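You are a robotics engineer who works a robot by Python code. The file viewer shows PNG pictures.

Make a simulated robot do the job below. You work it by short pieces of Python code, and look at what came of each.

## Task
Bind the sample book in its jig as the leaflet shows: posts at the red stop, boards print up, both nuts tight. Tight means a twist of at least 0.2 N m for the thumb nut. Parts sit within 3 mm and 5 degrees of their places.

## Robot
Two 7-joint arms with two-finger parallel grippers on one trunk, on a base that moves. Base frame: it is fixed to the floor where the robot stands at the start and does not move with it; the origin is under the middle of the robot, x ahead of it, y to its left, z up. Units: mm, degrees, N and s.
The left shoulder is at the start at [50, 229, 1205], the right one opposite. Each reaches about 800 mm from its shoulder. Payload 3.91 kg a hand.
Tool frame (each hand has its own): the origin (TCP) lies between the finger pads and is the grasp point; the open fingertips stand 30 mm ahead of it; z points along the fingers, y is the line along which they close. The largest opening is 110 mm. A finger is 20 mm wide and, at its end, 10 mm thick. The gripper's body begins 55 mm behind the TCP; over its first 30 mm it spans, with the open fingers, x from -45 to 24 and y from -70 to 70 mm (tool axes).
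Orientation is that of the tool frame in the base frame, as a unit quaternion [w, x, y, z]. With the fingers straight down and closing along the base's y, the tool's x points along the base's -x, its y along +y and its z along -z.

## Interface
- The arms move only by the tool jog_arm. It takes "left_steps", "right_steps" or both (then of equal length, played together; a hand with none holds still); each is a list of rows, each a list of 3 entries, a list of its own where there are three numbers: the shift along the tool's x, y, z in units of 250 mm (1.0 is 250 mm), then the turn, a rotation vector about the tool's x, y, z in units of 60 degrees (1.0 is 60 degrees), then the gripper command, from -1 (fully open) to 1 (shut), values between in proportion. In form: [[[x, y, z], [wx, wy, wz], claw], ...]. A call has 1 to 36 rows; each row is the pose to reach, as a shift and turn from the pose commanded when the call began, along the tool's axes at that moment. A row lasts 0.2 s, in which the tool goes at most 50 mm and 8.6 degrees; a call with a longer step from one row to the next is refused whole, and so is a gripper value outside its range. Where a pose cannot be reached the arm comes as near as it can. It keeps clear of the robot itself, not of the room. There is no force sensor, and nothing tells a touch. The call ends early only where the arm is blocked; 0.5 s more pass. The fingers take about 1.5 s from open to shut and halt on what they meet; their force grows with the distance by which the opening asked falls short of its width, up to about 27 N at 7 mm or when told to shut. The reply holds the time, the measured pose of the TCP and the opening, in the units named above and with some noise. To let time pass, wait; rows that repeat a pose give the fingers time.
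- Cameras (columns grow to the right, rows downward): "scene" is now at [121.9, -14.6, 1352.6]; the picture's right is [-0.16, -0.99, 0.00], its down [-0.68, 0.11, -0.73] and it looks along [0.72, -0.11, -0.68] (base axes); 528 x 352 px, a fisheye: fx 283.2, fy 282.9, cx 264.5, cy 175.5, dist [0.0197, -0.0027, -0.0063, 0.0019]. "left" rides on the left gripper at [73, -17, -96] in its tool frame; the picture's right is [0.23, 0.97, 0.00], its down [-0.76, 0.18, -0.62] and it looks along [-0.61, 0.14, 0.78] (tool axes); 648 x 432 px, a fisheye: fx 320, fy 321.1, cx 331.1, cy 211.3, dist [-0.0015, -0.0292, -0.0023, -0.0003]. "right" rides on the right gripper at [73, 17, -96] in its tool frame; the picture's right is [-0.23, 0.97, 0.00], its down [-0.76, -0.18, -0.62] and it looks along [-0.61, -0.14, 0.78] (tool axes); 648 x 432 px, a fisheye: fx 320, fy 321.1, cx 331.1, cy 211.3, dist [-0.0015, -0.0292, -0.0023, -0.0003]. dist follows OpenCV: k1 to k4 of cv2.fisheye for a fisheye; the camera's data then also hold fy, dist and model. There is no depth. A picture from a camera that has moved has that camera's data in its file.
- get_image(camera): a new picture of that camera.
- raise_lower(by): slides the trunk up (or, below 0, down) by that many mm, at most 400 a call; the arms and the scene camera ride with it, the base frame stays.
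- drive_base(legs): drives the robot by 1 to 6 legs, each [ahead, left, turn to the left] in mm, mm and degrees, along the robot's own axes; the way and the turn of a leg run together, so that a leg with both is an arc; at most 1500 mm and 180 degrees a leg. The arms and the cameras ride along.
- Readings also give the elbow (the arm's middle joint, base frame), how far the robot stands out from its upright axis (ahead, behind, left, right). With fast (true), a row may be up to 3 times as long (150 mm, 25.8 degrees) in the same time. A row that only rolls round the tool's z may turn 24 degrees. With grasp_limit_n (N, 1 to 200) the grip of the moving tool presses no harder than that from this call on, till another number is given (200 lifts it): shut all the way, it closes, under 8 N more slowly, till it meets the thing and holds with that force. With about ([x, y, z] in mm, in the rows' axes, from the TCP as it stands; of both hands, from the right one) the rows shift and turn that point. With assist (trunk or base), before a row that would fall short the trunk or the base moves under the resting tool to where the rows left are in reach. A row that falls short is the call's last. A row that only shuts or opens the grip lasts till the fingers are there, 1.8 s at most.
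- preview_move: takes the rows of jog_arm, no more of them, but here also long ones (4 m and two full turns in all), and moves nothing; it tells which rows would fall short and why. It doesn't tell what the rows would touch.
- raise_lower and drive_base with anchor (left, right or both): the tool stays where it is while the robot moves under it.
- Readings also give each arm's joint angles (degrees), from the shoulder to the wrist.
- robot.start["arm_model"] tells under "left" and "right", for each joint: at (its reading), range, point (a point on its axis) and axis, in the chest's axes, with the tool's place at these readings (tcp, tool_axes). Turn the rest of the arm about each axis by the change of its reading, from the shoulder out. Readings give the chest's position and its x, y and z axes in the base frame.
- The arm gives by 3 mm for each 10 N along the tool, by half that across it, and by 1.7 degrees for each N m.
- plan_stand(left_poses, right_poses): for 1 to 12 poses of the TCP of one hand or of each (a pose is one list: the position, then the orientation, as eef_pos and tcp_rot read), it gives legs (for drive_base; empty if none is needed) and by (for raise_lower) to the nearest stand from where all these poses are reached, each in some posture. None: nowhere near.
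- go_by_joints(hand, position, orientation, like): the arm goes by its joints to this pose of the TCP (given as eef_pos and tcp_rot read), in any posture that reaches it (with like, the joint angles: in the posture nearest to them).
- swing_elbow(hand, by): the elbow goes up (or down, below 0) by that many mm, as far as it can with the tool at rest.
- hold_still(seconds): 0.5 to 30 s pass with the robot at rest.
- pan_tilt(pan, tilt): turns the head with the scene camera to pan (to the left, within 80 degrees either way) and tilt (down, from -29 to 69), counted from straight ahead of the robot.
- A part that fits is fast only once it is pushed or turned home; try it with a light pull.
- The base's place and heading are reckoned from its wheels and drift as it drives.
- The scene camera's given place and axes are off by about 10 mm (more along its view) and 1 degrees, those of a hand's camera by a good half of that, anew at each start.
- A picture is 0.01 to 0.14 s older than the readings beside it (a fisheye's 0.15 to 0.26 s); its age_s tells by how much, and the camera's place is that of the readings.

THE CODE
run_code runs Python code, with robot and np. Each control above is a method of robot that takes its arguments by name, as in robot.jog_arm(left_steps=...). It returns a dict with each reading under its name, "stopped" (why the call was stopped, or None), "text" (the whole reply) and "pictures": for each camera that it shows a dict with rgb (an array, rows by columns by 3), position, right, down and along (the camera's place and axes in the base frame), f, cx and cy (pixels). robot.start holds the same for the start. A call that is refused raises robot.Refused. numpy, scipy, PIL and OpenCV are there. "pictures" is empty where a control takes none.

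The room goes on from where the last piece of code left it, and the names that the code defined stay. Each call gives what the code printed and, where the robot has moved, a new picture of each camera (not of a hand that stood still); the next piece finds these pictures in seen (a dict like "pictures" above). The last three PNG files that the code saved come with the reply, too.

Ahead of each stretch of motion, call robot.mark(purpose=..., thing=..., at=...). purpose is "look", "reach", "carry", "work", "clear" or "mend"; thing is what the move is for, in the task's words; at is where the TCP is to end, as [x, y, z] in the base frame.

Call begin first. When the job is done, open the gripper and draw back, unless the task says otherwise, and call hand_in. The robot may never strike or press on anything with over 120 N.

Request:
begin()

```text
The code runs in /workdir/runs/start0.
time: 0.0
left_eef_pos: [416.4, 22.3, 1127.7]
left_tcp_rot: [0.0, 0.0, 1.0, 0.0]
left_width: 109.8
left_joint angles: [102.1, 18.7, -84.0, 96.7, -77.3, 98.3, -100.5]
left_elbow: [342.3, 311.8, 1268.1]
right_eef_pos: [317.5, -269.7, 1158.0]
right_tcp_rot: [0.0, 0.0, 1.0, 0.001]
right_width: 110.0
right_joint angles: [-10.4, 126.3, 28.4, 127.5, -52.8, 79.5, -133.5]
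right_elbow: [101.2, -476.4, 1387.4]
trunk travel left (down, up): [-425.0, 78.0]
robot x, y, heading: [-2.2, -2.3, -0.0]
stands out: [461.0, 295.0, 366.0, 547.0]
chest position: [-0.2, 0.1, 1206.0]
chest axes: [[1.0, 0.0, 0.0], [0.0, 1.0, 0.0], [0.0, 0.0, 1.0]]
head pan, tilt: [-8.9, 43.2]
at 0 s; pictures: scene, right, left
```

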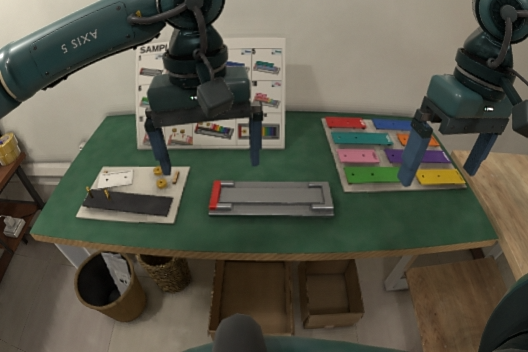

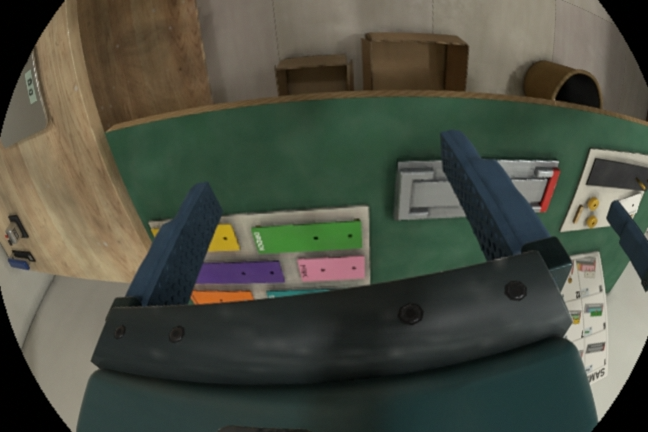

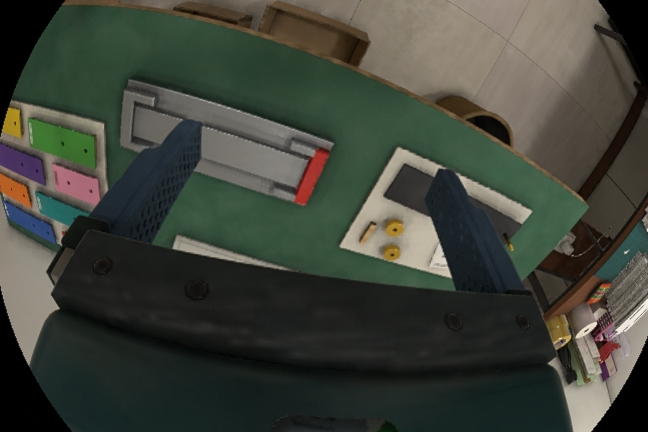

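```python
from PIL import Image
import cv2
print(robot.start.keys())
print(robot.start['arm_model'])
P=robot.start['pictures']
for k,v in P.items():
    print(k,{a:b for a,b in v.items() if a!='rgb'})
def up(pic,box=None,s=3,name='a.png'):
    im=Image.fromarray(pic['rgb'])
    if box: im=im.crop(box)
    im=im.resize((int(im.width*s),int(im.height*s)),Image.BICUBIC); im.save(name)
up(P['scene'],None,3,'a.png')
up(P['left'],None,2.5,'b.png')
up(P['right'],None,2.5,'c.png')
print([m for m in dir(robot) if not m.startswith('_')])
```

```text
dict_keys(['stopped', 'text', 'time', 'left_eef_pos', 'left_tcp_rot', 'left_width', 'left_joint angles', 'left_elbow', 'right_eef_pos', 'right_tcp_rot', 'right_width', 'right_joint angles', 'right_elbow', 'trunk travel left (down, up)', 'robot x, y, heading', 'stands out', 'chest position', 'chest axes', 'head pan, tilt', 'pictures', 'arm_model'])
{'left': {'at': [102.1, 18.72, -84.02, 96.73, -77.33, 98.29, -100.48], 'range': [[-66.0, 170.0], [-23.0, 147.0], [-147.0, 147.0], [2.0, 144.0], [-164.0, 164.0], [-115.0, 115.0], [-172.0, 172.0]], 'point': [[50.0, 164.6, 0.0], [50.0, 229.0, 0.0], [136.1, 258.9, 18.5], [342.9, 309.7, 64.9], [379.2, 220.4, 83.1], [415.9, 21.9, 112.6], [415.9, 21.9, 57.6]], 'axis': [[0.0, -1.0, 0.0], [-0.2096, 0.0, 0.9778], [-0.926, -0.321, -0.1985], [0.2412, -0.0986, -0.9655], [-0.1798, 0.9731, -0.1443], [0.9833, 0.1817, 0.0], [0.0, 0.0001, 1.0]], 'slides': [False, False, False, False, False, False, False], 'tcp': [415.9, 21.9, -77.4], 'tool_axes': [[-1.0, 0.0001, 0.0], [0.0001, 1.0, -0.0001], [0.0, -0.0001, -1.0]]}, 'right': {'at': [-10.4, 126.27, 28.37, 127.46, -52.77, 79.52, -133.52], 'range': [[-66.0, 170.0], [-23.0, 147.0], [-147.0, 147.0], [2.0, 144.0], [-164.0, 164.0], [-115.0, 115.0], [-172.0, 172.0]],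 'point': [[50.0, -164.6, 0.0], [50.0, -229.0, 0.0], [59.9, -304.0, 54.1], [101.8, -473.3, 184.8], [179.9, -414.2, 179.3], [317.9, -268.6, 142.4], [318.0, -268.6, 87.4]], 'axis': [[0.0, -1.0, 0.0], [-0.9836, 0.0, 0.1806], [0.1068, -0.8062, 0.5819], [-0.3393, 0.5206, 0.7835], [0.6769, 0.7135, -0.181], [-0.7254, 0.6883, 0.0007], [0.0002, 0.0012, -1.0]], 'slides': [False, False, False, False, False, False, False], 'tcp': [318.0, -268.4, -47.6], 'tool_axes': [[-1.0, -0.0004, -0.0002], [-0.0004, 1.0, 0.0012], [0.0002, 0.0012, -1.0]]}}
scene {'position': array([ 121.9,  -14.6, 1352.6]), 'right': array([-0.1554, -0.9878,  0.    ]), 'down': array([-0.6762,  0.1064, -0.729 ]), 'along': array([ 0.7201, -0.1133, -0.6845]), 'f': 283.2, 'cx': 264.5, 'cy': 175.5, 'fy': 282.9, 'dist': array([ 0.0197, -0.0027, -0.0063,  0.0019]), 'model': 'fisheye', 'age_s': 0.201}
right {'position': array([ 247.3, -251.6, 1254. ]), 'right': array([2.270e-01, 9.738e-01, 3.000e-04]), 'down': array([ 0.7617, -0.1777,  0.6231]), 'along': array([ 0.6068, -0.1412, -0.7822]), 'f': 320.0, 'cx': 331.1, 'cy': 211.3, 'fy': 321.1, 'dist': array([-0.0015, -0.0292, -0.0023, -0.0003]), 'model': 'fisheye', 'age_s': 0.2}
left {'position': array([ 341.8,    6.1, 1222.5]), 'right': array([-2.266e-01,  9.740e-01,  9.000e-04]), 'down': array([0.7618, 0.1767, 0.6233]), 'along': array([ 0.6069,  0.1418, -0.7821]), 'f': 320.0, 'cx': 331.1, 'cy': 211.3, 'fy': 321.1, 'dist': array([-0.0015, -0.0292, -0.0023, -0.0003]), 'model': 'fisheye', 'age_s': 0.209}
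['Refused', 'start']
at 0 s; pictures: a.png, b.png, c.png
```

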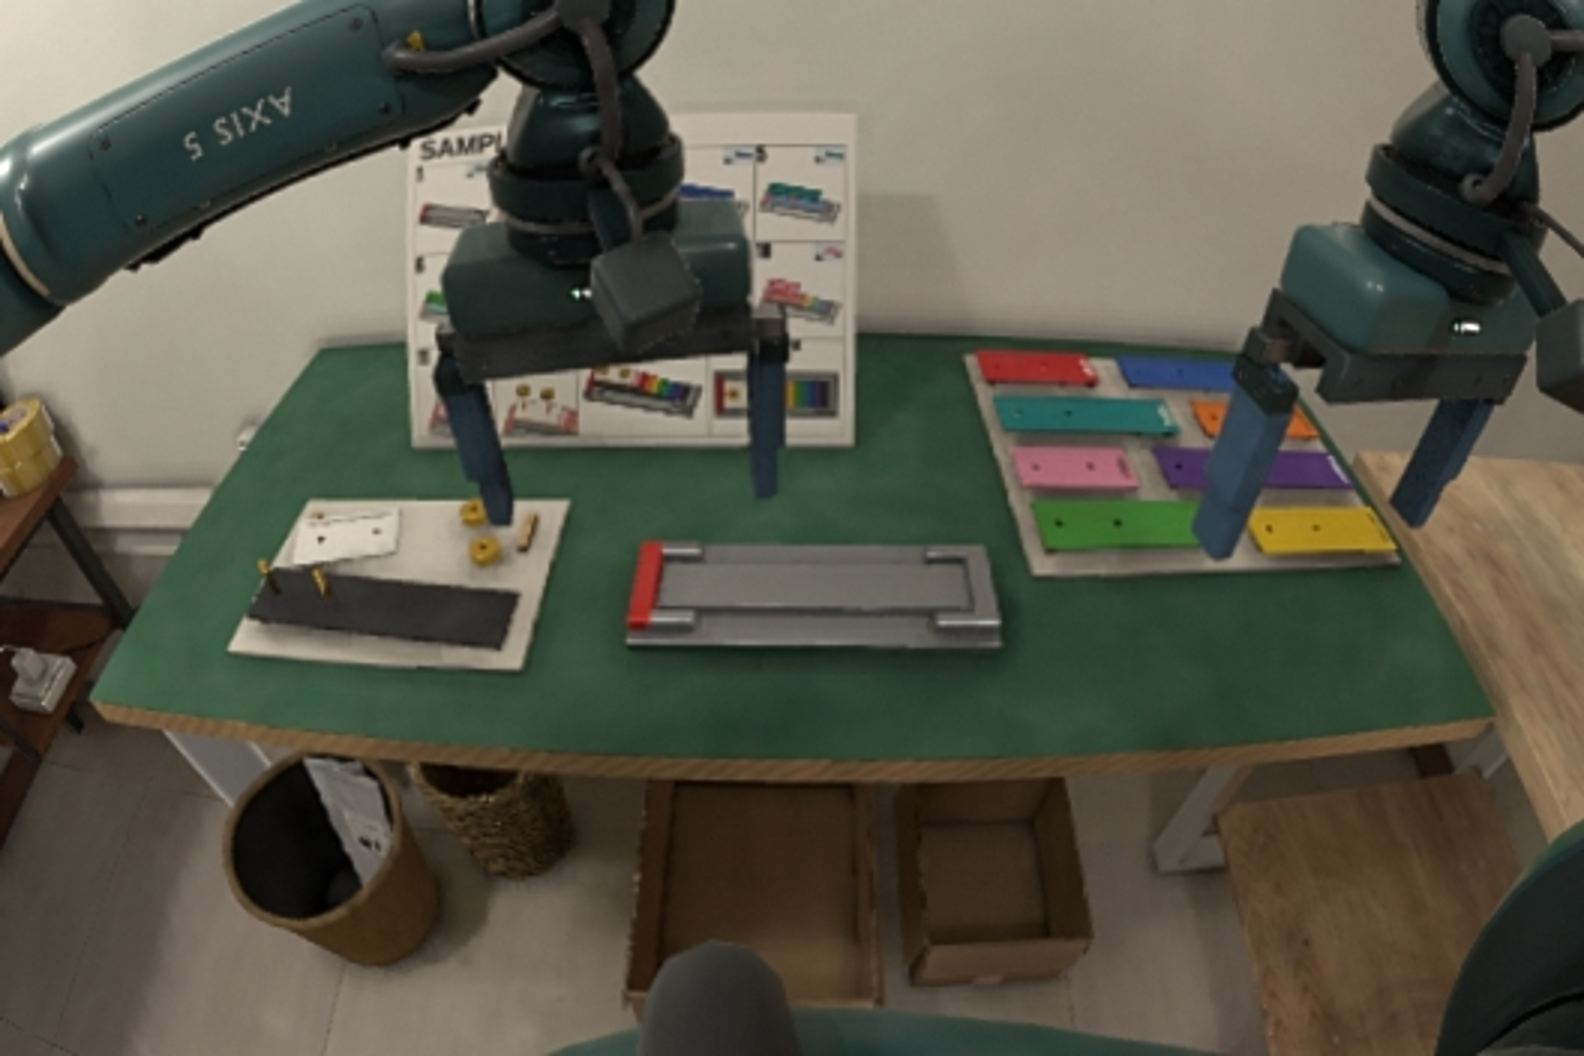

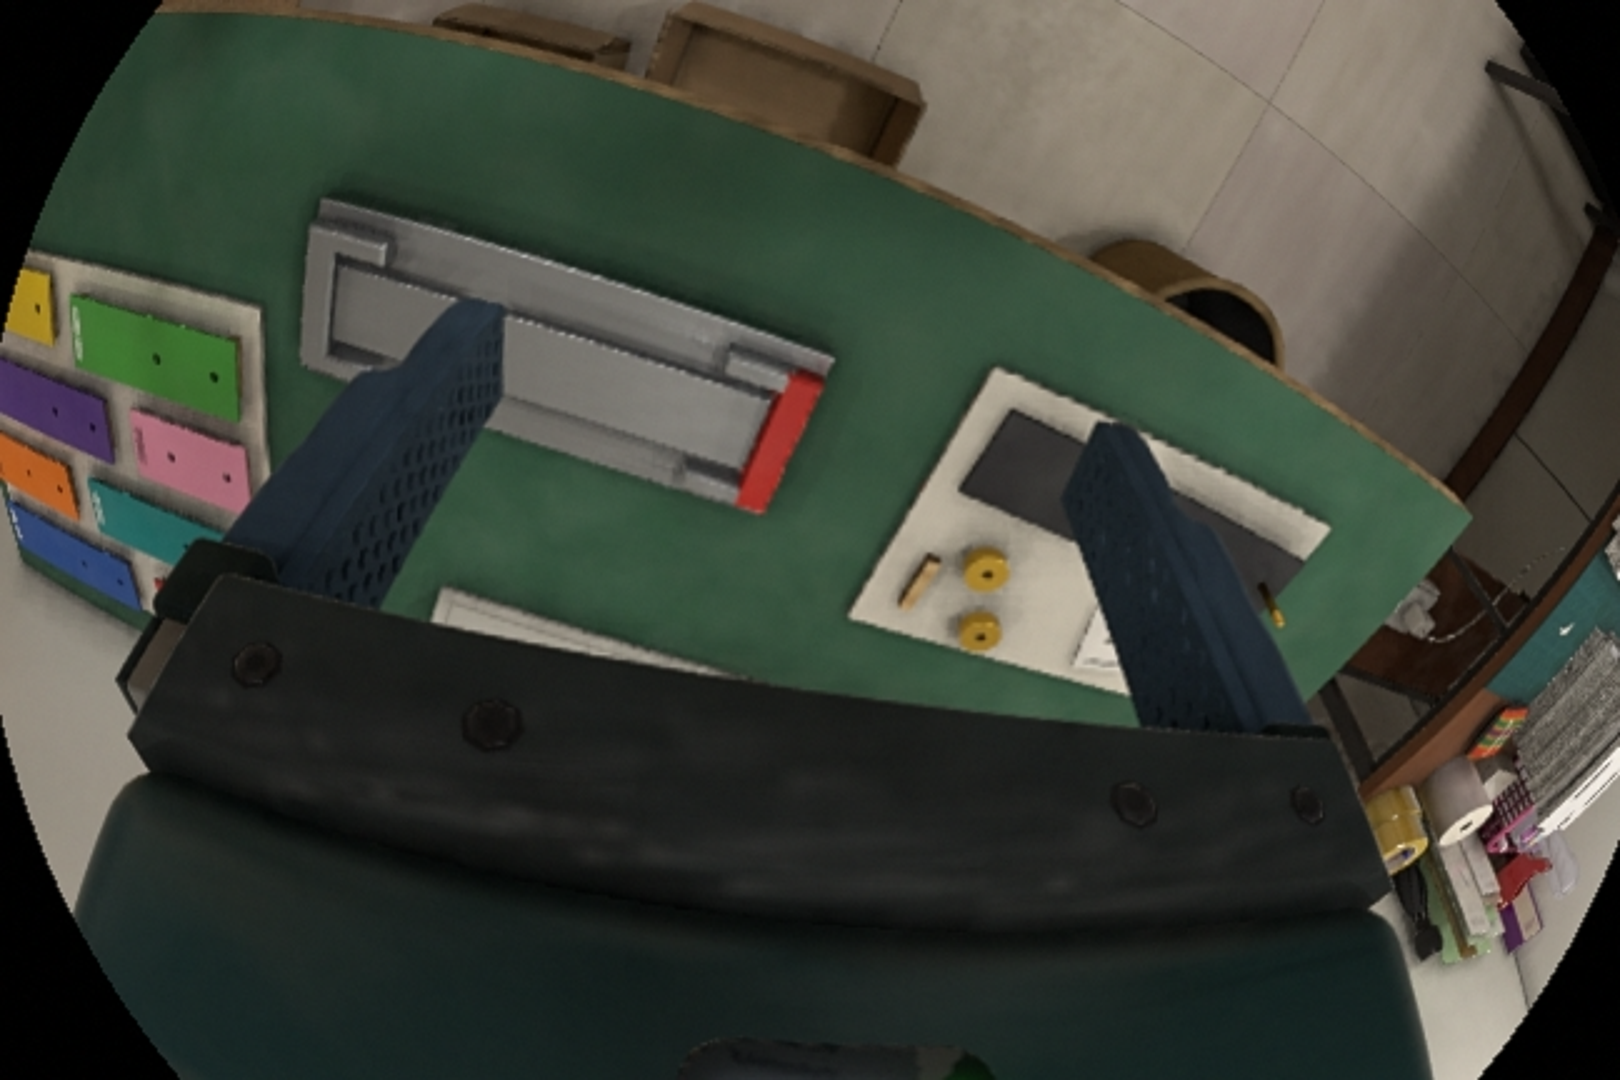

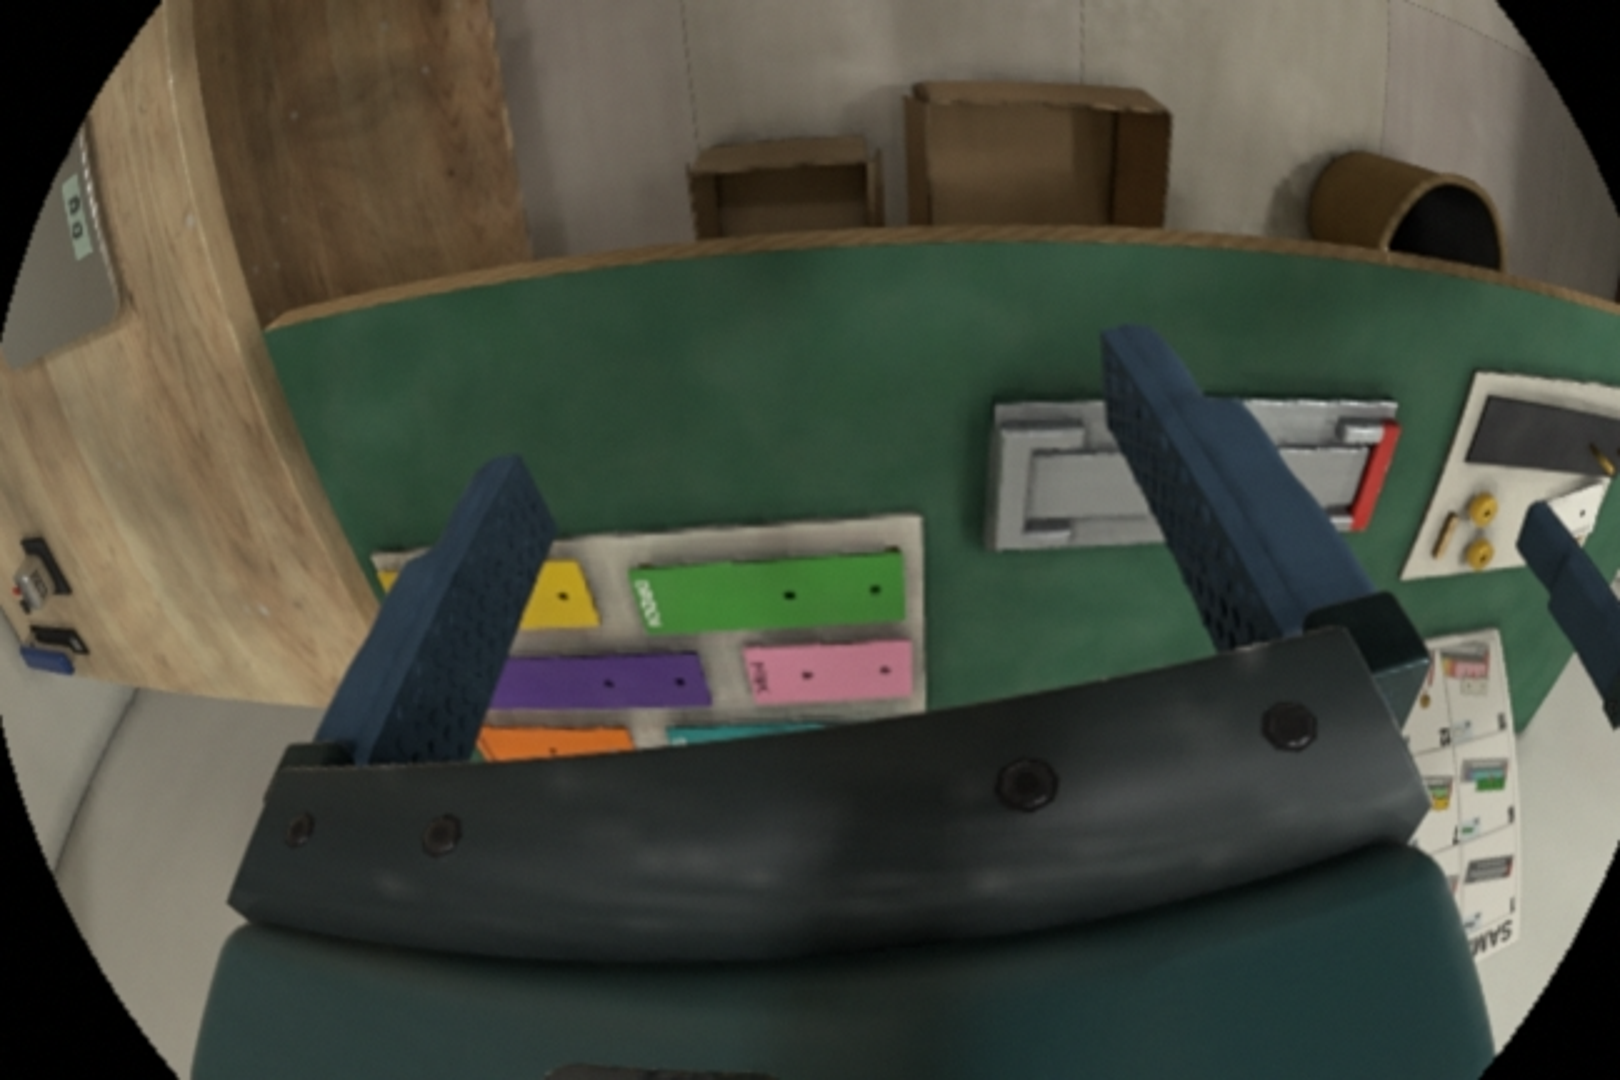

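```python
from scipy.spatial.transform import Rotation as Ro
from scipy.optimize import least_squares
np.set_printoptions(precision=2,suppress=True,linewidth=160)
def camR(p):
    R=np.array([p['right'],p['down'],p['along']],float).T
    u,s,vt=np.linalg.svd(R); return u@vt
def ray(p,uv):
    uv=np.atleast_2d(np.array(uv,float))
    x=(uv[:,0]-p['cx'])/p['f']; y=(uv[:,1]-p['cy'])/p['fy']
    rd=np.hypot(x,y)+1e-12; k=p['dist']; th=rd.copy()
    for i in range(10):
        f=th*(1+k[0]*th**2+k[1]*th**4+k[2]*th**6+k[3]*th**8)-rd
        df=1+3*k[0]*th**2+5*k[1]*th**4+7*k[2]*th**6+9*k[3]*th**8
        th-=f/df
    d=np.stack([np.sin(th)*x/rd,np.sin(th)*y/rd,np.cos(th)],1)
    return d@camR(p).T
def proj(p,X):
    X=np.array(X,float); sh=X.shape[:-1]; X=X.reshape(-1,3)
    c=(X-p['position'])@camR(p)
    r=np.hypot(c[:,0],c[:,1])+1e-12; th=np.arctan2(r,c[:,2]); k=p['dist']
    rd=th*(1+k[0]*th**2+k[1]*th**4+k[2]*th**6+k[3]*th**8)
    return np.stack([p['cx']+p['f']*rd*c[:,0]/r,p['cy']+p['fy']*rd*c[:,1]/r],1).reshape(sh+(2,))
def onz(p,uv,z):
    d=ray(p,uv); t=(z-p['position'][2])/d[:,2]; return p['position']+d*t[:,None]
def tri(obs):
    A=np.zeros((3,3));b=np.zeros(3)
    for p,uv in obs:
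        d=ray(p,uv)[0]; M=np.eye(3)-np.outer(d,d); A+=M; b+=M@p['position']
    X=np.linalg.solve(A,b)
    return X,[np.round(proj(p,X)-np.array(uv),1) for p,uv in obs]
def U(x,y,s): return ((x+.5)/s-.5,(y+.5)/s-.5)
S,L,R_=P['scene'],P['left'],P['right']
pts={'jig near-left':[(S,U(627,641,3)),(L,U(834,358,2.5)),(R_,U(1397,403,2.5))],
'jig near-right':[(S,U(1001,643,3)),(L,U(322,200,2.5)),(R_,U(996,404,2.5))],
'tray1 near-right':[(S,U(524,668,3)),(L,U(997,368,2.5)),(R_,U(1478,373,2.5))],
'tray1 far-right':[(S,U(570,501,3)),(L,U(849,615,2.5)),(R_,U(1401,578,2.5))],
'tray2 near-left':[(S,U(1033,574,3)),(L,U(260,307,2.5)),(R_,U(921,516,2.5))],
'green h1':[(S,U(1059,523,3)),(L,U(214,377,2.5)),(R_,U(875,590,2.5))],
'green h2':[(S,U(1117,523,3)),(L,U(157,359,2.5)),(R_,U(790,595,2.5))],
'pink h1':[(S,U(1036,467,3)),(L,U(227,478,2.5)),(R_,U(885,670,2.5))],
'pink h2':[(S,U(1091,466,3)),(L,U(172,457,2.5)),(R_,U(807,675,2.5))],
'nut near':[(S,U(484,546,3)),(L,U(987,575,2.5)),(R_,U(1485,512,2.5))],
'post1 top':[(S,U(263,562,3)),(L,U(1280,625,2.5))],
'leaf BL':[(S,U(413,447,3)),(R_,U(1498,630,2.5))],
'leaf TL':[(S,U(405,128,3)),(R_,U(1518,942,2.5))],
'leaf BR':[(S,U(854,444,3)),(L,U(443,589,2.5))],
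'table NL':[(S,U(92,700,3)),(L,U(1470,517,2.5))],
'table NR':[(S,U(1492,717,3)),(R_,U(266,331,2.5))],
}
for k,o in pts.items(): print(k,*tri(o))
```

```text
jig near-left [500.82  43.15 900.91] [array([-0.2,  0.4]), array([-2.4,  3.2]), array([ 0.6, -2.2])]
jig near-right [ 460.76 -212.39  897.09] [array([-0.6,  0.6]), array([-2.2,  2.5]), array([ 0.1, -1.9])]
tray1 near-right [488.06 116.36 899.82] [array([-0.4, -0. ]), array([-2.8,  2.9]), array([ 0.6, -2.6])]
tray1 far-right [660.45  89.55 896.92] [array([-0.3,  0.4]), array([-2.1,  3.5]), array([ 0.3, -2.5])]
tray2 near-left [ 525.54 -262.23  892.47] [array([-0.3,  0.2]), array([-1.7,  3. ]), array([ 0. , -2.9])]
green h1 [ 566.31 -297.76  903.28] [array([-0.5,  0.2]), array([-1.5,  2.5]), array([-0.2, -2.3])]
green h2 [ 559.47 -348.34  902.72] [array([-0.4,  0.1]), array([-1.2,  2.1]), array([-0.3, -2.2])]
pink h1 [ 638.46 -305.17  902.86] [array([-0.5, -0.1]), array([-1.2,  1.9]), array([-0.4, -2.2])]
pink h2 [ 632.54 -356.45  902.22] [array([-0.5,  0.2]), array([-1.3,  2.2]), array([-0.3, -2. ])]
nut near [603.51 153.08 908.41] [array([0.3, 0.7]), array([-1.4,  3.6]), array([ 0.4, -2. ])]
post1 top [564.73 316.81 951.45] [array([0.7, 1.1]), array([0.8, 1.9])]
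leaf BL [771.78 248.84 897.11] [array([-0.1, -1.1]), array([-0.2, -1.3])]
leaf TL [ 925.32  228.42 1157.08] [array([ 0. , -0.1]), array([ 0. , -0.1])]
leaf BR [ 704.65 -158.52  889.23] [array([-0.5,  1.1]), array([-1.3,  1.5])]
table NL [492.72 504.34 887.93] [array([0.8, 1. ]), array([0.7, 1.6])]
table NR [ 311.17 -621.47  875.75] [array([-1. , -0.3]), array([-1.5, -0.5])]
at 0 s; pictures: none, as the robot has not moved
```

```python
def grab(cam,n=6):
    rs=[robot.get_image(camera=cam) for i in range(n)]
    ps=[r['pictures'][cam] for r in rs]
    p=dict(ps[0]); p['rgbf']=np.mean([q['rgb'].astype(float) for q in ps],0); p['rgb']=np.clip(p['rgbf']+.5,0,255).astype(np.uint8)
    for k in ['position','right','down','along']: p[k]=np.mean([q[k] for q in ps],0)
    p['rs']=[{k:v for k,v in r.items() if k!='pictures'} for r in rs]; p['poss']=np.array([q['position'] for q in ps])
    return p
S0=grab('scene',8)
print(S0['rs'][0]['text'])
for r in S0['rs']: print(r.get('time'),r.get('left_eef_pos'),r.get('left_tcp_rot'),r.get('right_eef_pos'),r.get('right_tcp_rot'))
print(S0['poss'])
L0=grab('left',6); R0=grab('right',6)
print(L0['poss'])
up(S0,(65,150,205,235),10,'a.png'); up(S0,(310,105,480,200),9,'b.png'); up(S0,(195,165,345,230),10,'c.png')
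```

```text
taken
None None None None None
None None None None None
None None None None None
None None None None None
None None None None None
None None None None None
None None None None None
None None None None None
[[ 121.9  -14.6 1352.6]
 [ 121.9  -14.6 1352.6]
 [ 121.9  -14.6 1352.6]
 [ 121.9  -14.6 1352.6]
 [ 121.9  -14.6 1352.6]
 [ 121.9  -14.6 1352.6]
 [ 121.9  -14.6 1352.6]
 [ 121.9  -14.6 1352.6]]
[[ 341.8    6.1 1222.5]
 [ 341.8    6.1 1222.5]
 [ 341.8    6.1 1222.5]
 [ 341.8    6.1 1222.5]
 [ 341.8    6.1 1222.5]
 [ 341.8    6.1 1222.5]]
at 0 s; pictures: a.png, b.png, c.png
```

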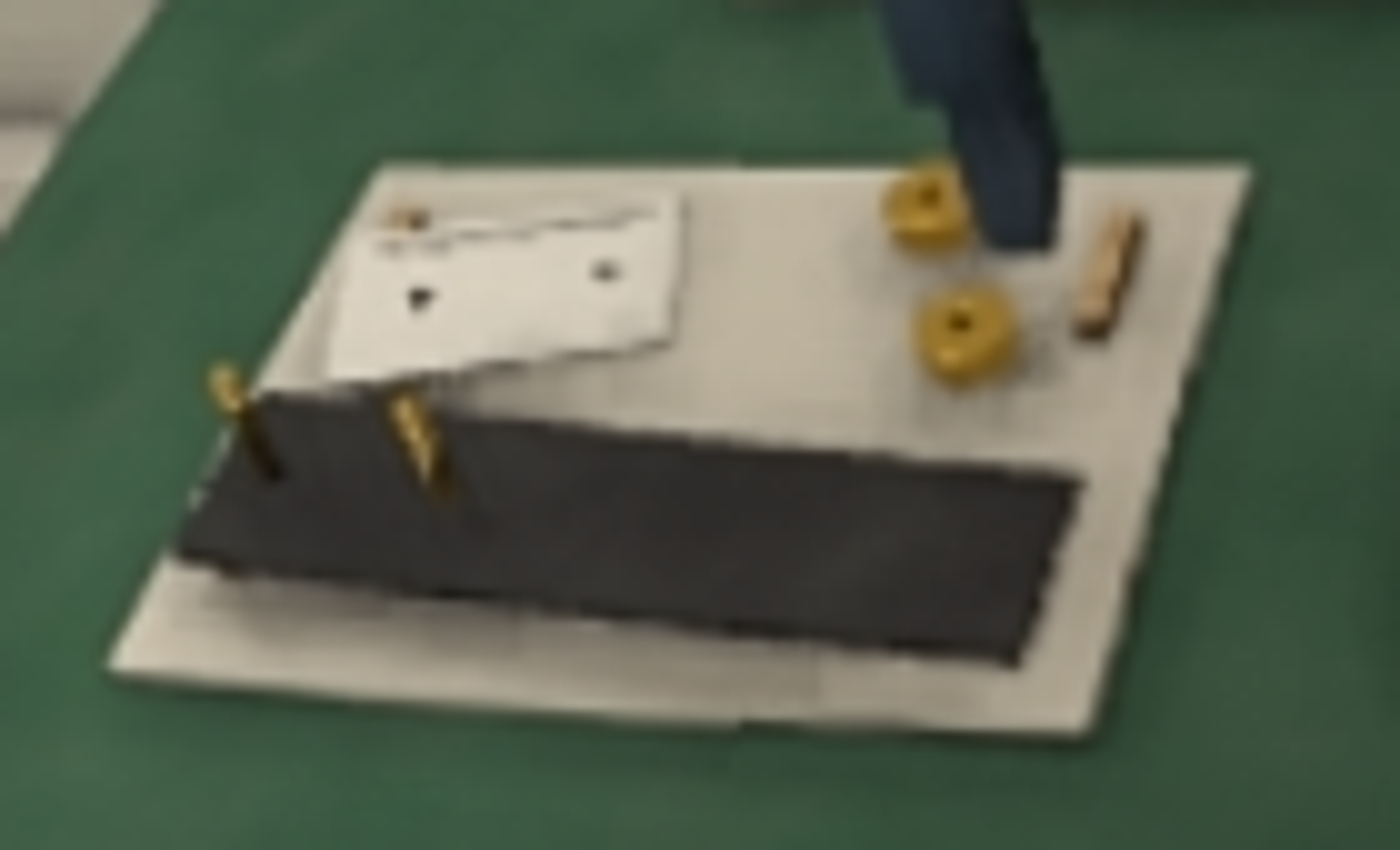

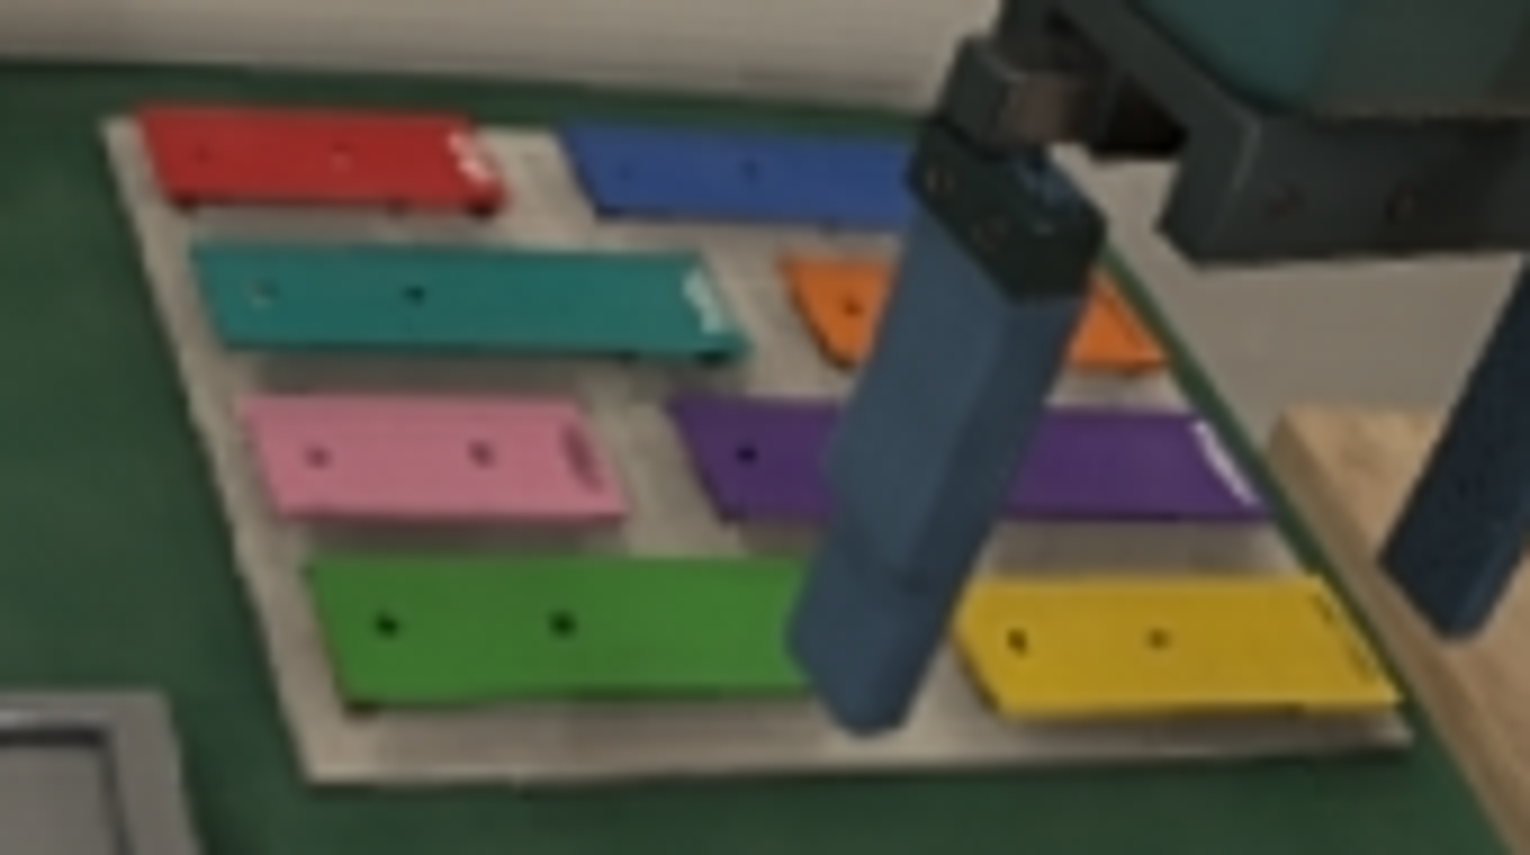

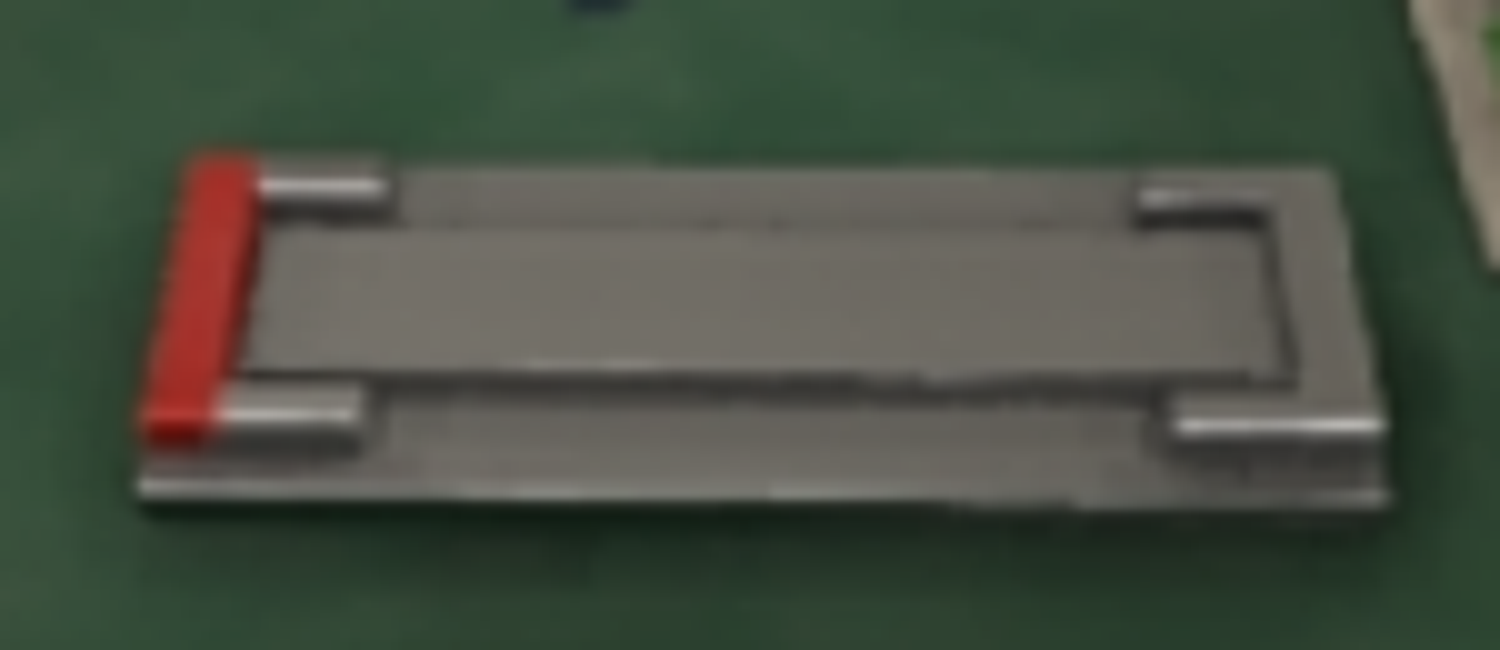

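```python
def Z(box,s,x,y): return (box[0]+(x+.5)/s-.5,box[1]+(y+.5)/s-.5)
b=(65,150)
for n,xy in {'bc FL':(255,395),'bc FR':(1087,473),'bc NR':(1018,660),'bc NL':(172,548),'p1':(272,475),'p2':(445,490),'w FR':(682,195),'w NR':(672,340),'w NL':(330,383),'w FL':(355,235),'wh1':(420,297),'wh2':(605,270)}.items():
    print(n,onz(S0,Z(b,10,*xy),910)[0])
def q2R(q): return Ro.from_quat([q[1],q[2],q[3],q[0]]).as_matrix()
def R2q(R): q=Ro.from_matrix(R).as_quat(); return [q[3],q[0],q[1],q[2]]
RD=np.diag([-1.,1,-1])
def Rz(a): return Ro.from_euler('z',a,degrees=True).as_matrix()
def Rx(a): return Ro.from_euler('x',a,degrees=True).as_matrix()
def Ry(a): return Ro.from_euler('y',a,degrees=True).as_matrix()
def down(yaw): return Rz(yaw)@RD
st=robot.start
cmd={h:[np.array(st[h+'_eef_pos'],float),RD.copy(),-1.0] for h in ['left','right']}
last=st
def claw(w): return float(np.clip(1-2*w/110.,-1,1))
def path(h,wps,v=40.,w=7.5,ease=True):
    """wps: list of (pos,R,claw or None); returns absolute rows along a rounded polyline"""
    p0,R0_,c0=cmd[h]
    K=[(p0,R0_,c0)]
    for wp in wps:
        K.append((np.array(wp[0],float),wp[1] if wp[1] is not None else K[-1][1],wp[2] if len(wp)>2 and wp[2] is not None else K[-1][2]))
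    seg=[]
    for a,b_ in zip(K[:-1],K[1:]):
        ang=np.degrees(Ro.from_matrix(a[1].T@b_[1]).magnitude())
        seg.append(max(np.linalg.norm(b_[0]-a[0])/v,ang/w,1e-6))
    T=np.concatenate([[0],np.cumsum(seg)]); tot=T[-1]
    n=int(np.ceil(tot-1e-9))+(2 if ease and tot>1.5 else 0); n=max(n,1)
    wt=np.ones(n)
    if ease and n>=4: wt[0]=.45; wt[-1]=.3; wt[-2]=.7
    s=np.cumsum(wt)/wt.sum()*tot
    out=[]
    for t in s:
        i=min(np.searchsorted(T,t-1e-9)-1,len(seg)-1); i=max(i,0); f=np.clip((t-T[i])/seg[i],0,1)
        a,b_=K[i],K[i+1]
        rv=Ro.from_matrix(a[1].T@b_[1]).as_rotvec()
        out.append((a[0]+(b_[0]-a[0])*f,a[1]@Ro.from_rotvec(rv*f).as_matrix(),a[2]+(b_[2]-a[2])*f))
    return out
def rel(h,rows):
    p0,R0_,c0=cmd[h]
    return [[(R0_.T@(p-p0)/250).tolist(),(np.degrees(Ro.from_matrix(R0_.T@R).as_rotvec())/60).tolist(),float(np.clip(c,-1,1))] for p,R,c in rows]
LOG=[]
def report(r,hs):
    for h in hs:
        p=np.array(r[h+'_eef_pos']); R=q2R(r[h+'_tcp_rot'])
        print(h,'pos',p,'err',p-cmd[h][0],'rot err',np.degrees(Ro.from_matrix(R@cmd[h][1].T).as_rotvec()),'w',r[h+'_width'],'q',r[h+'_joint angles'])
    print('t',r['time'],'stopped',r['stopped'],'chest',r['chest position'],'base',r['robot x, y, heading'])
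def play(left=None,right=None,**kw):
    global last
    rows={h:x for h,x in [('left',left),('right',right)] if x}
    n=max(len(x) for x in rows.values())
    for h in rows: rows[h]=rows[h]+[rows[h][-1]]*(n-len(rows[h]))
    r=robot.jog_arm(**{h+'_steps':rel(h,x) for h,x in rows.items()},**kw)
    for h,x in rows.items(): cmd[h]=[x[-1][0].copy(),x[-1][1].copy(),x[-1][2]]
    last=r; LOG.append(({h:[np.copy(a) for a in cmd[h]] for h in cmd},{k:v for k,v in r.items() if k!='pictures'}))
    report(r,rows.keys())
    if r['stopped']: print(r['text'])
    return r
def prev(h,rows):
    r=robot.preview_move(**{h+'_steps':rel(h,rows)}); print(r['text']); return r
rows=path('left',[([548,215,1075],down(81),claw(80))])
print(len(rows)); _=prev('left',rows)
```

```text
bc FL [606.07 343.67 910.  ]
bc FR [551.15 119.53 910.  ]
bc NR [499.61 131.   910.  ]
bc NL [556.3 352.2 910. ]
p1 [577.33 329.88 910.  ]
p2 [566.41 279.05 910.  ]
w FR [662.55 236.18 910.  ]
w NR [608.93 228.33 910.  ]
w NL [607.34 322.05 910.  ]
w FL [662.81 330.97 910.  ]
wh1 [635.29 303.85 910.  ]
wh2 [637.19 252.14 910.  ]
13
every row is in reach
at 0 s; pictures: scene
```

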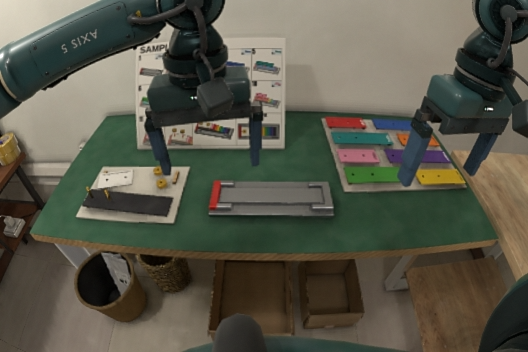

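```python
robot.mark(purpose='reach',thing='back board with the posts',at=[553,240,1050])
r=play(left=path('left',[([553,240,1050],down(76),claw(84))]))
print(r['text'])
S1=grab('scene',10); L1=grab('left',6)
up(S1,(130,32,292,154),9,'a.png'); up(L1,None,2.5,'b.png')
```

```text
left pos [ 552.4  241.7 1050.2] err [-0.6  1.7  0.2] rot err [-0.04 -0.32  0.03] w 83.6 q [94.6, 39.2, -91.0, 76.9, -87.0, 92.5, -66.2]
t 3.2 stopped None chest [-0.3, 0.2, 1206.0] base [-2.2, -2.3, -0.0]
time: 3.2
left_eef_pos: [552.4, 241.7, 1050.2]
left_tcp_rot: [0.002, -0.616, 0.788, -0.002]
left_width: 83.6
left_joint angles: [94.6, 39.2, -91.0, 76.9, -87.0, 92.5, -66.2]
left_elbow: [300.6, 410.2, 1223.1]
right_eef_pos: [317.4, -269.6, 1158.0]
right_tcp_rot: [0.0, 0.0, 1.0, 0.001]
right_width: 110.0
right_joint angles: [-10.4, 126.3, 28.4, 127.5, -52.8, 79.5, -133.5]
right_elbow: [101.2, -476.4, 1387.4]
left joints allow a turn about the tool's z of: [100.0, -240.0]
trunk travel left (down, up): [-425.0, 78.0]
robot x, y, heading: [-2.2, -2.3, -0.0]
stands out: [612.0, 295.0, 472.0, 547.0]
chest position: [-0.3, 0.2, 1206.0]
chest axes: [[1.0, 0.0, 0.0001], [0.0, 1.0, -0.0001], [-0.0001, 0.0001, 1.0]]
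head pan, tilt: [-8.9, 43.2]
at 3 s; pictures: scene, left, a.png, b.png
```

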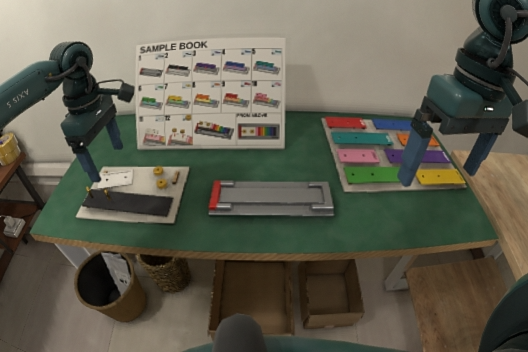

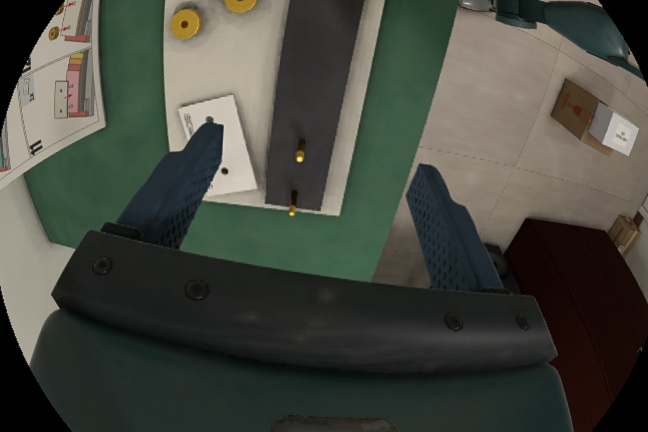

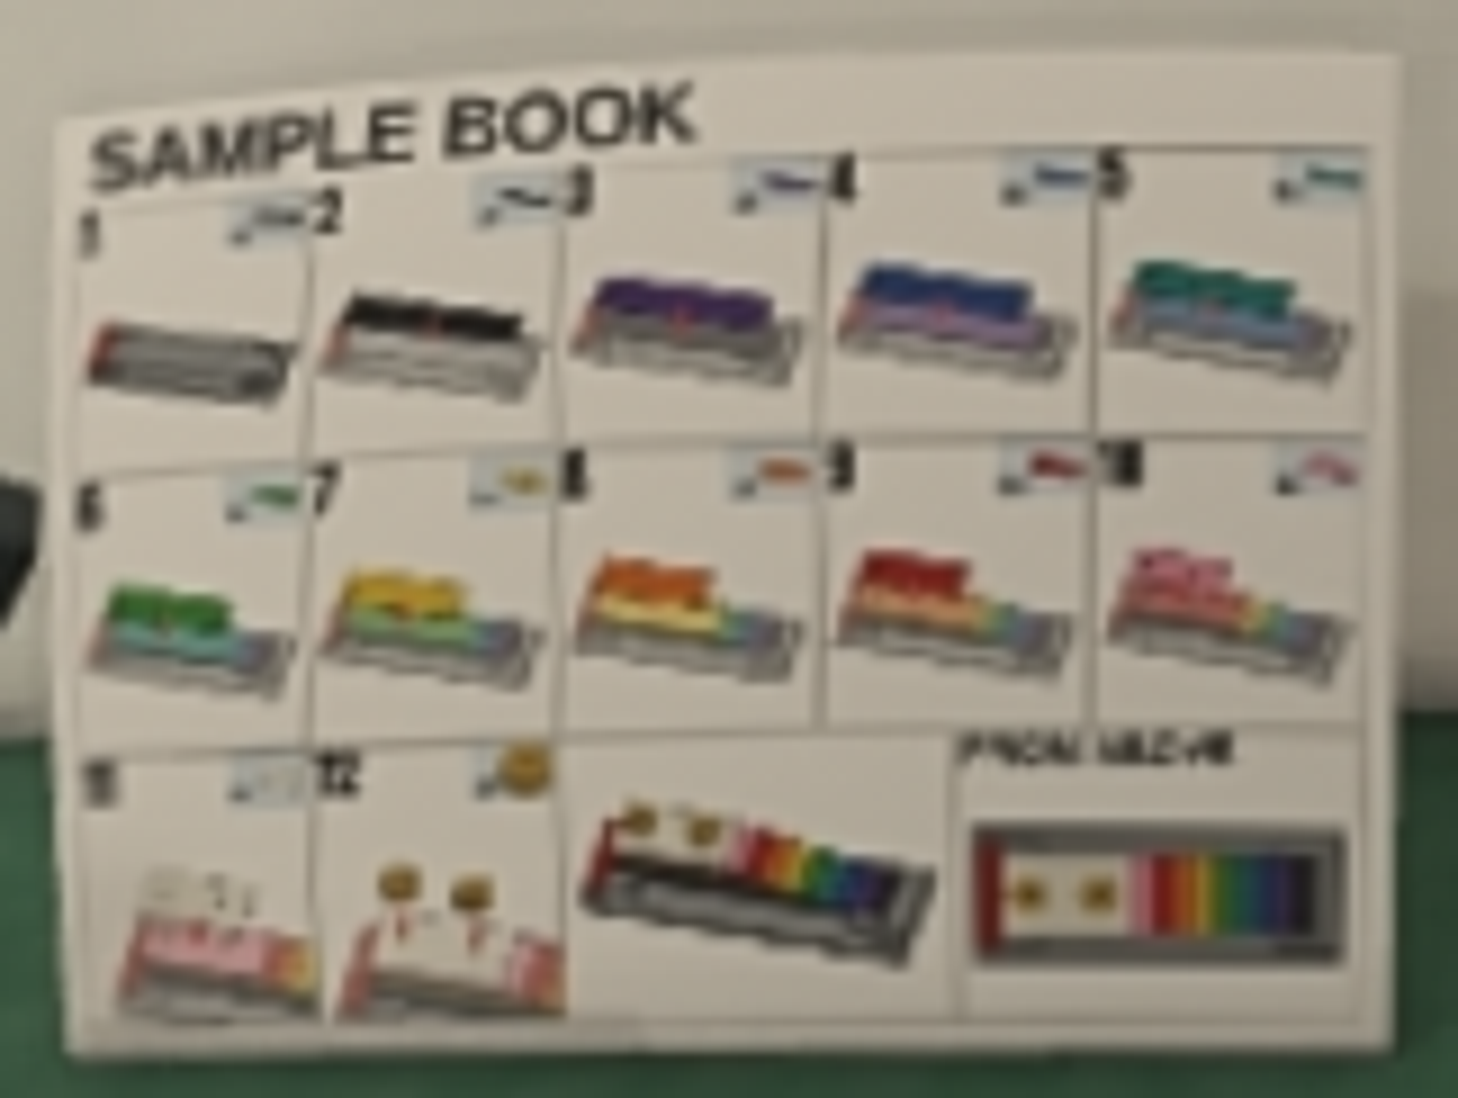

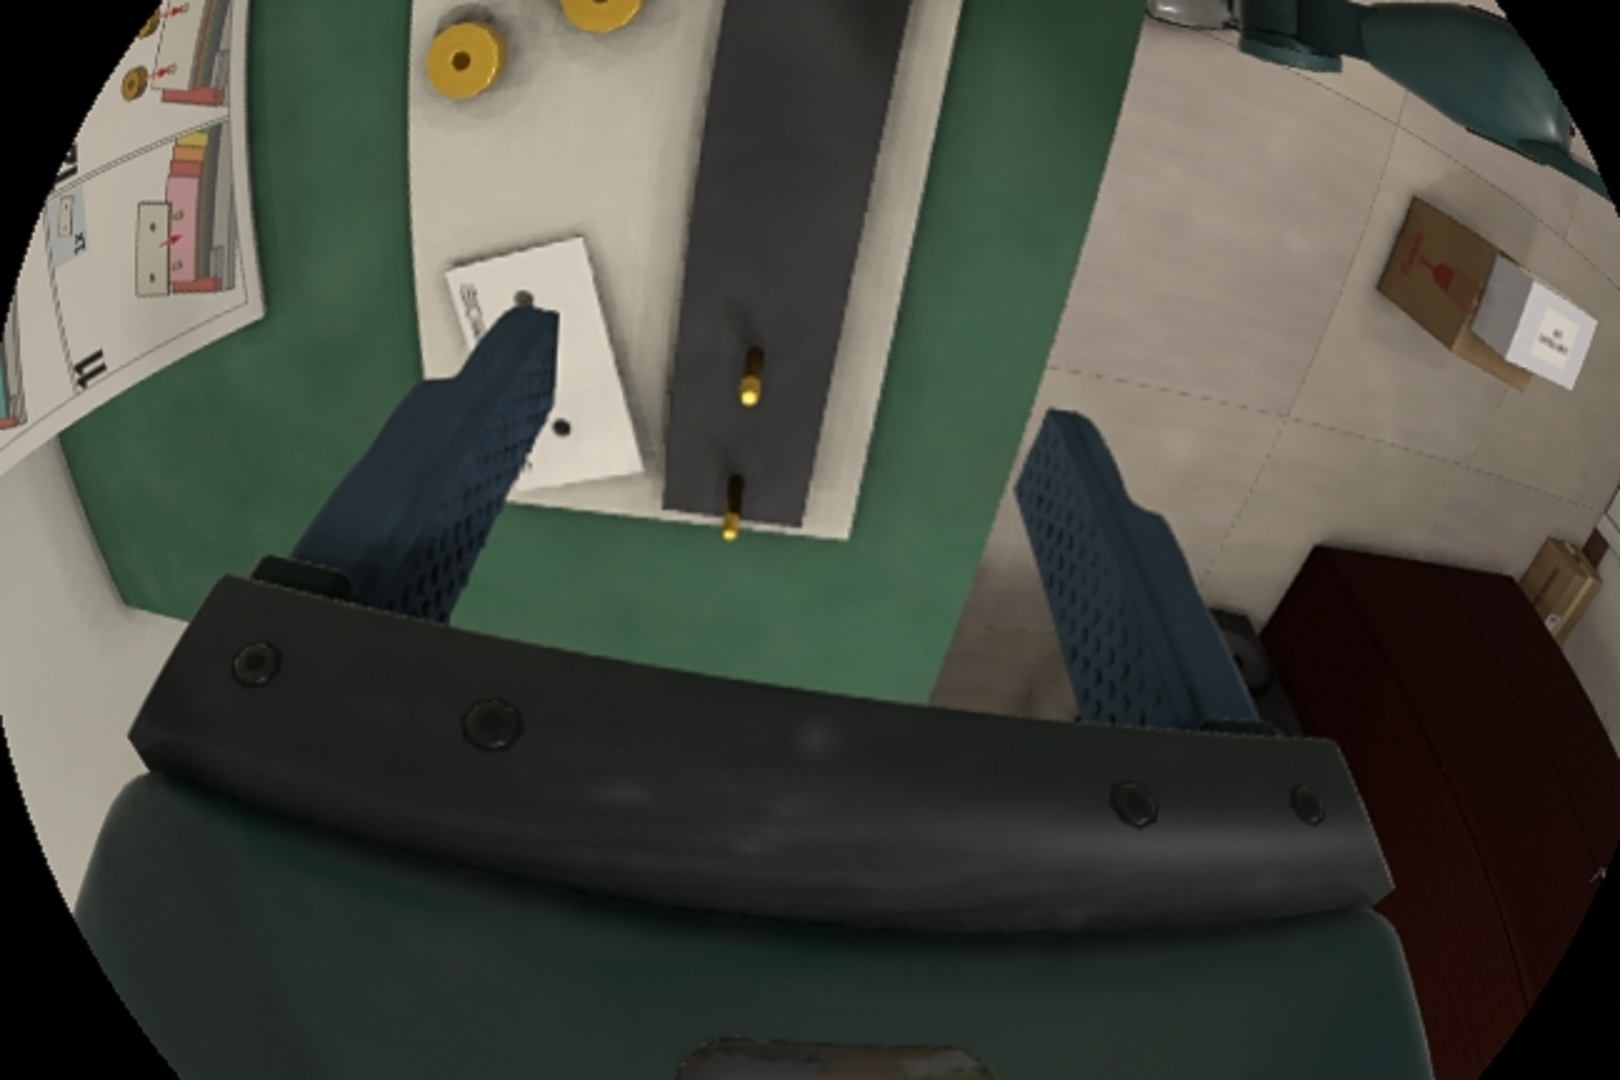

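```python
up(L1,(150,0,400,230),6,'a.png'); up(S1,(65,150,205,235),10,'b.png'); up(L0,(330,135,540,285),7,'c.png')
```

```text
at 3 s; pictures: a.png, b.png, c.png
```

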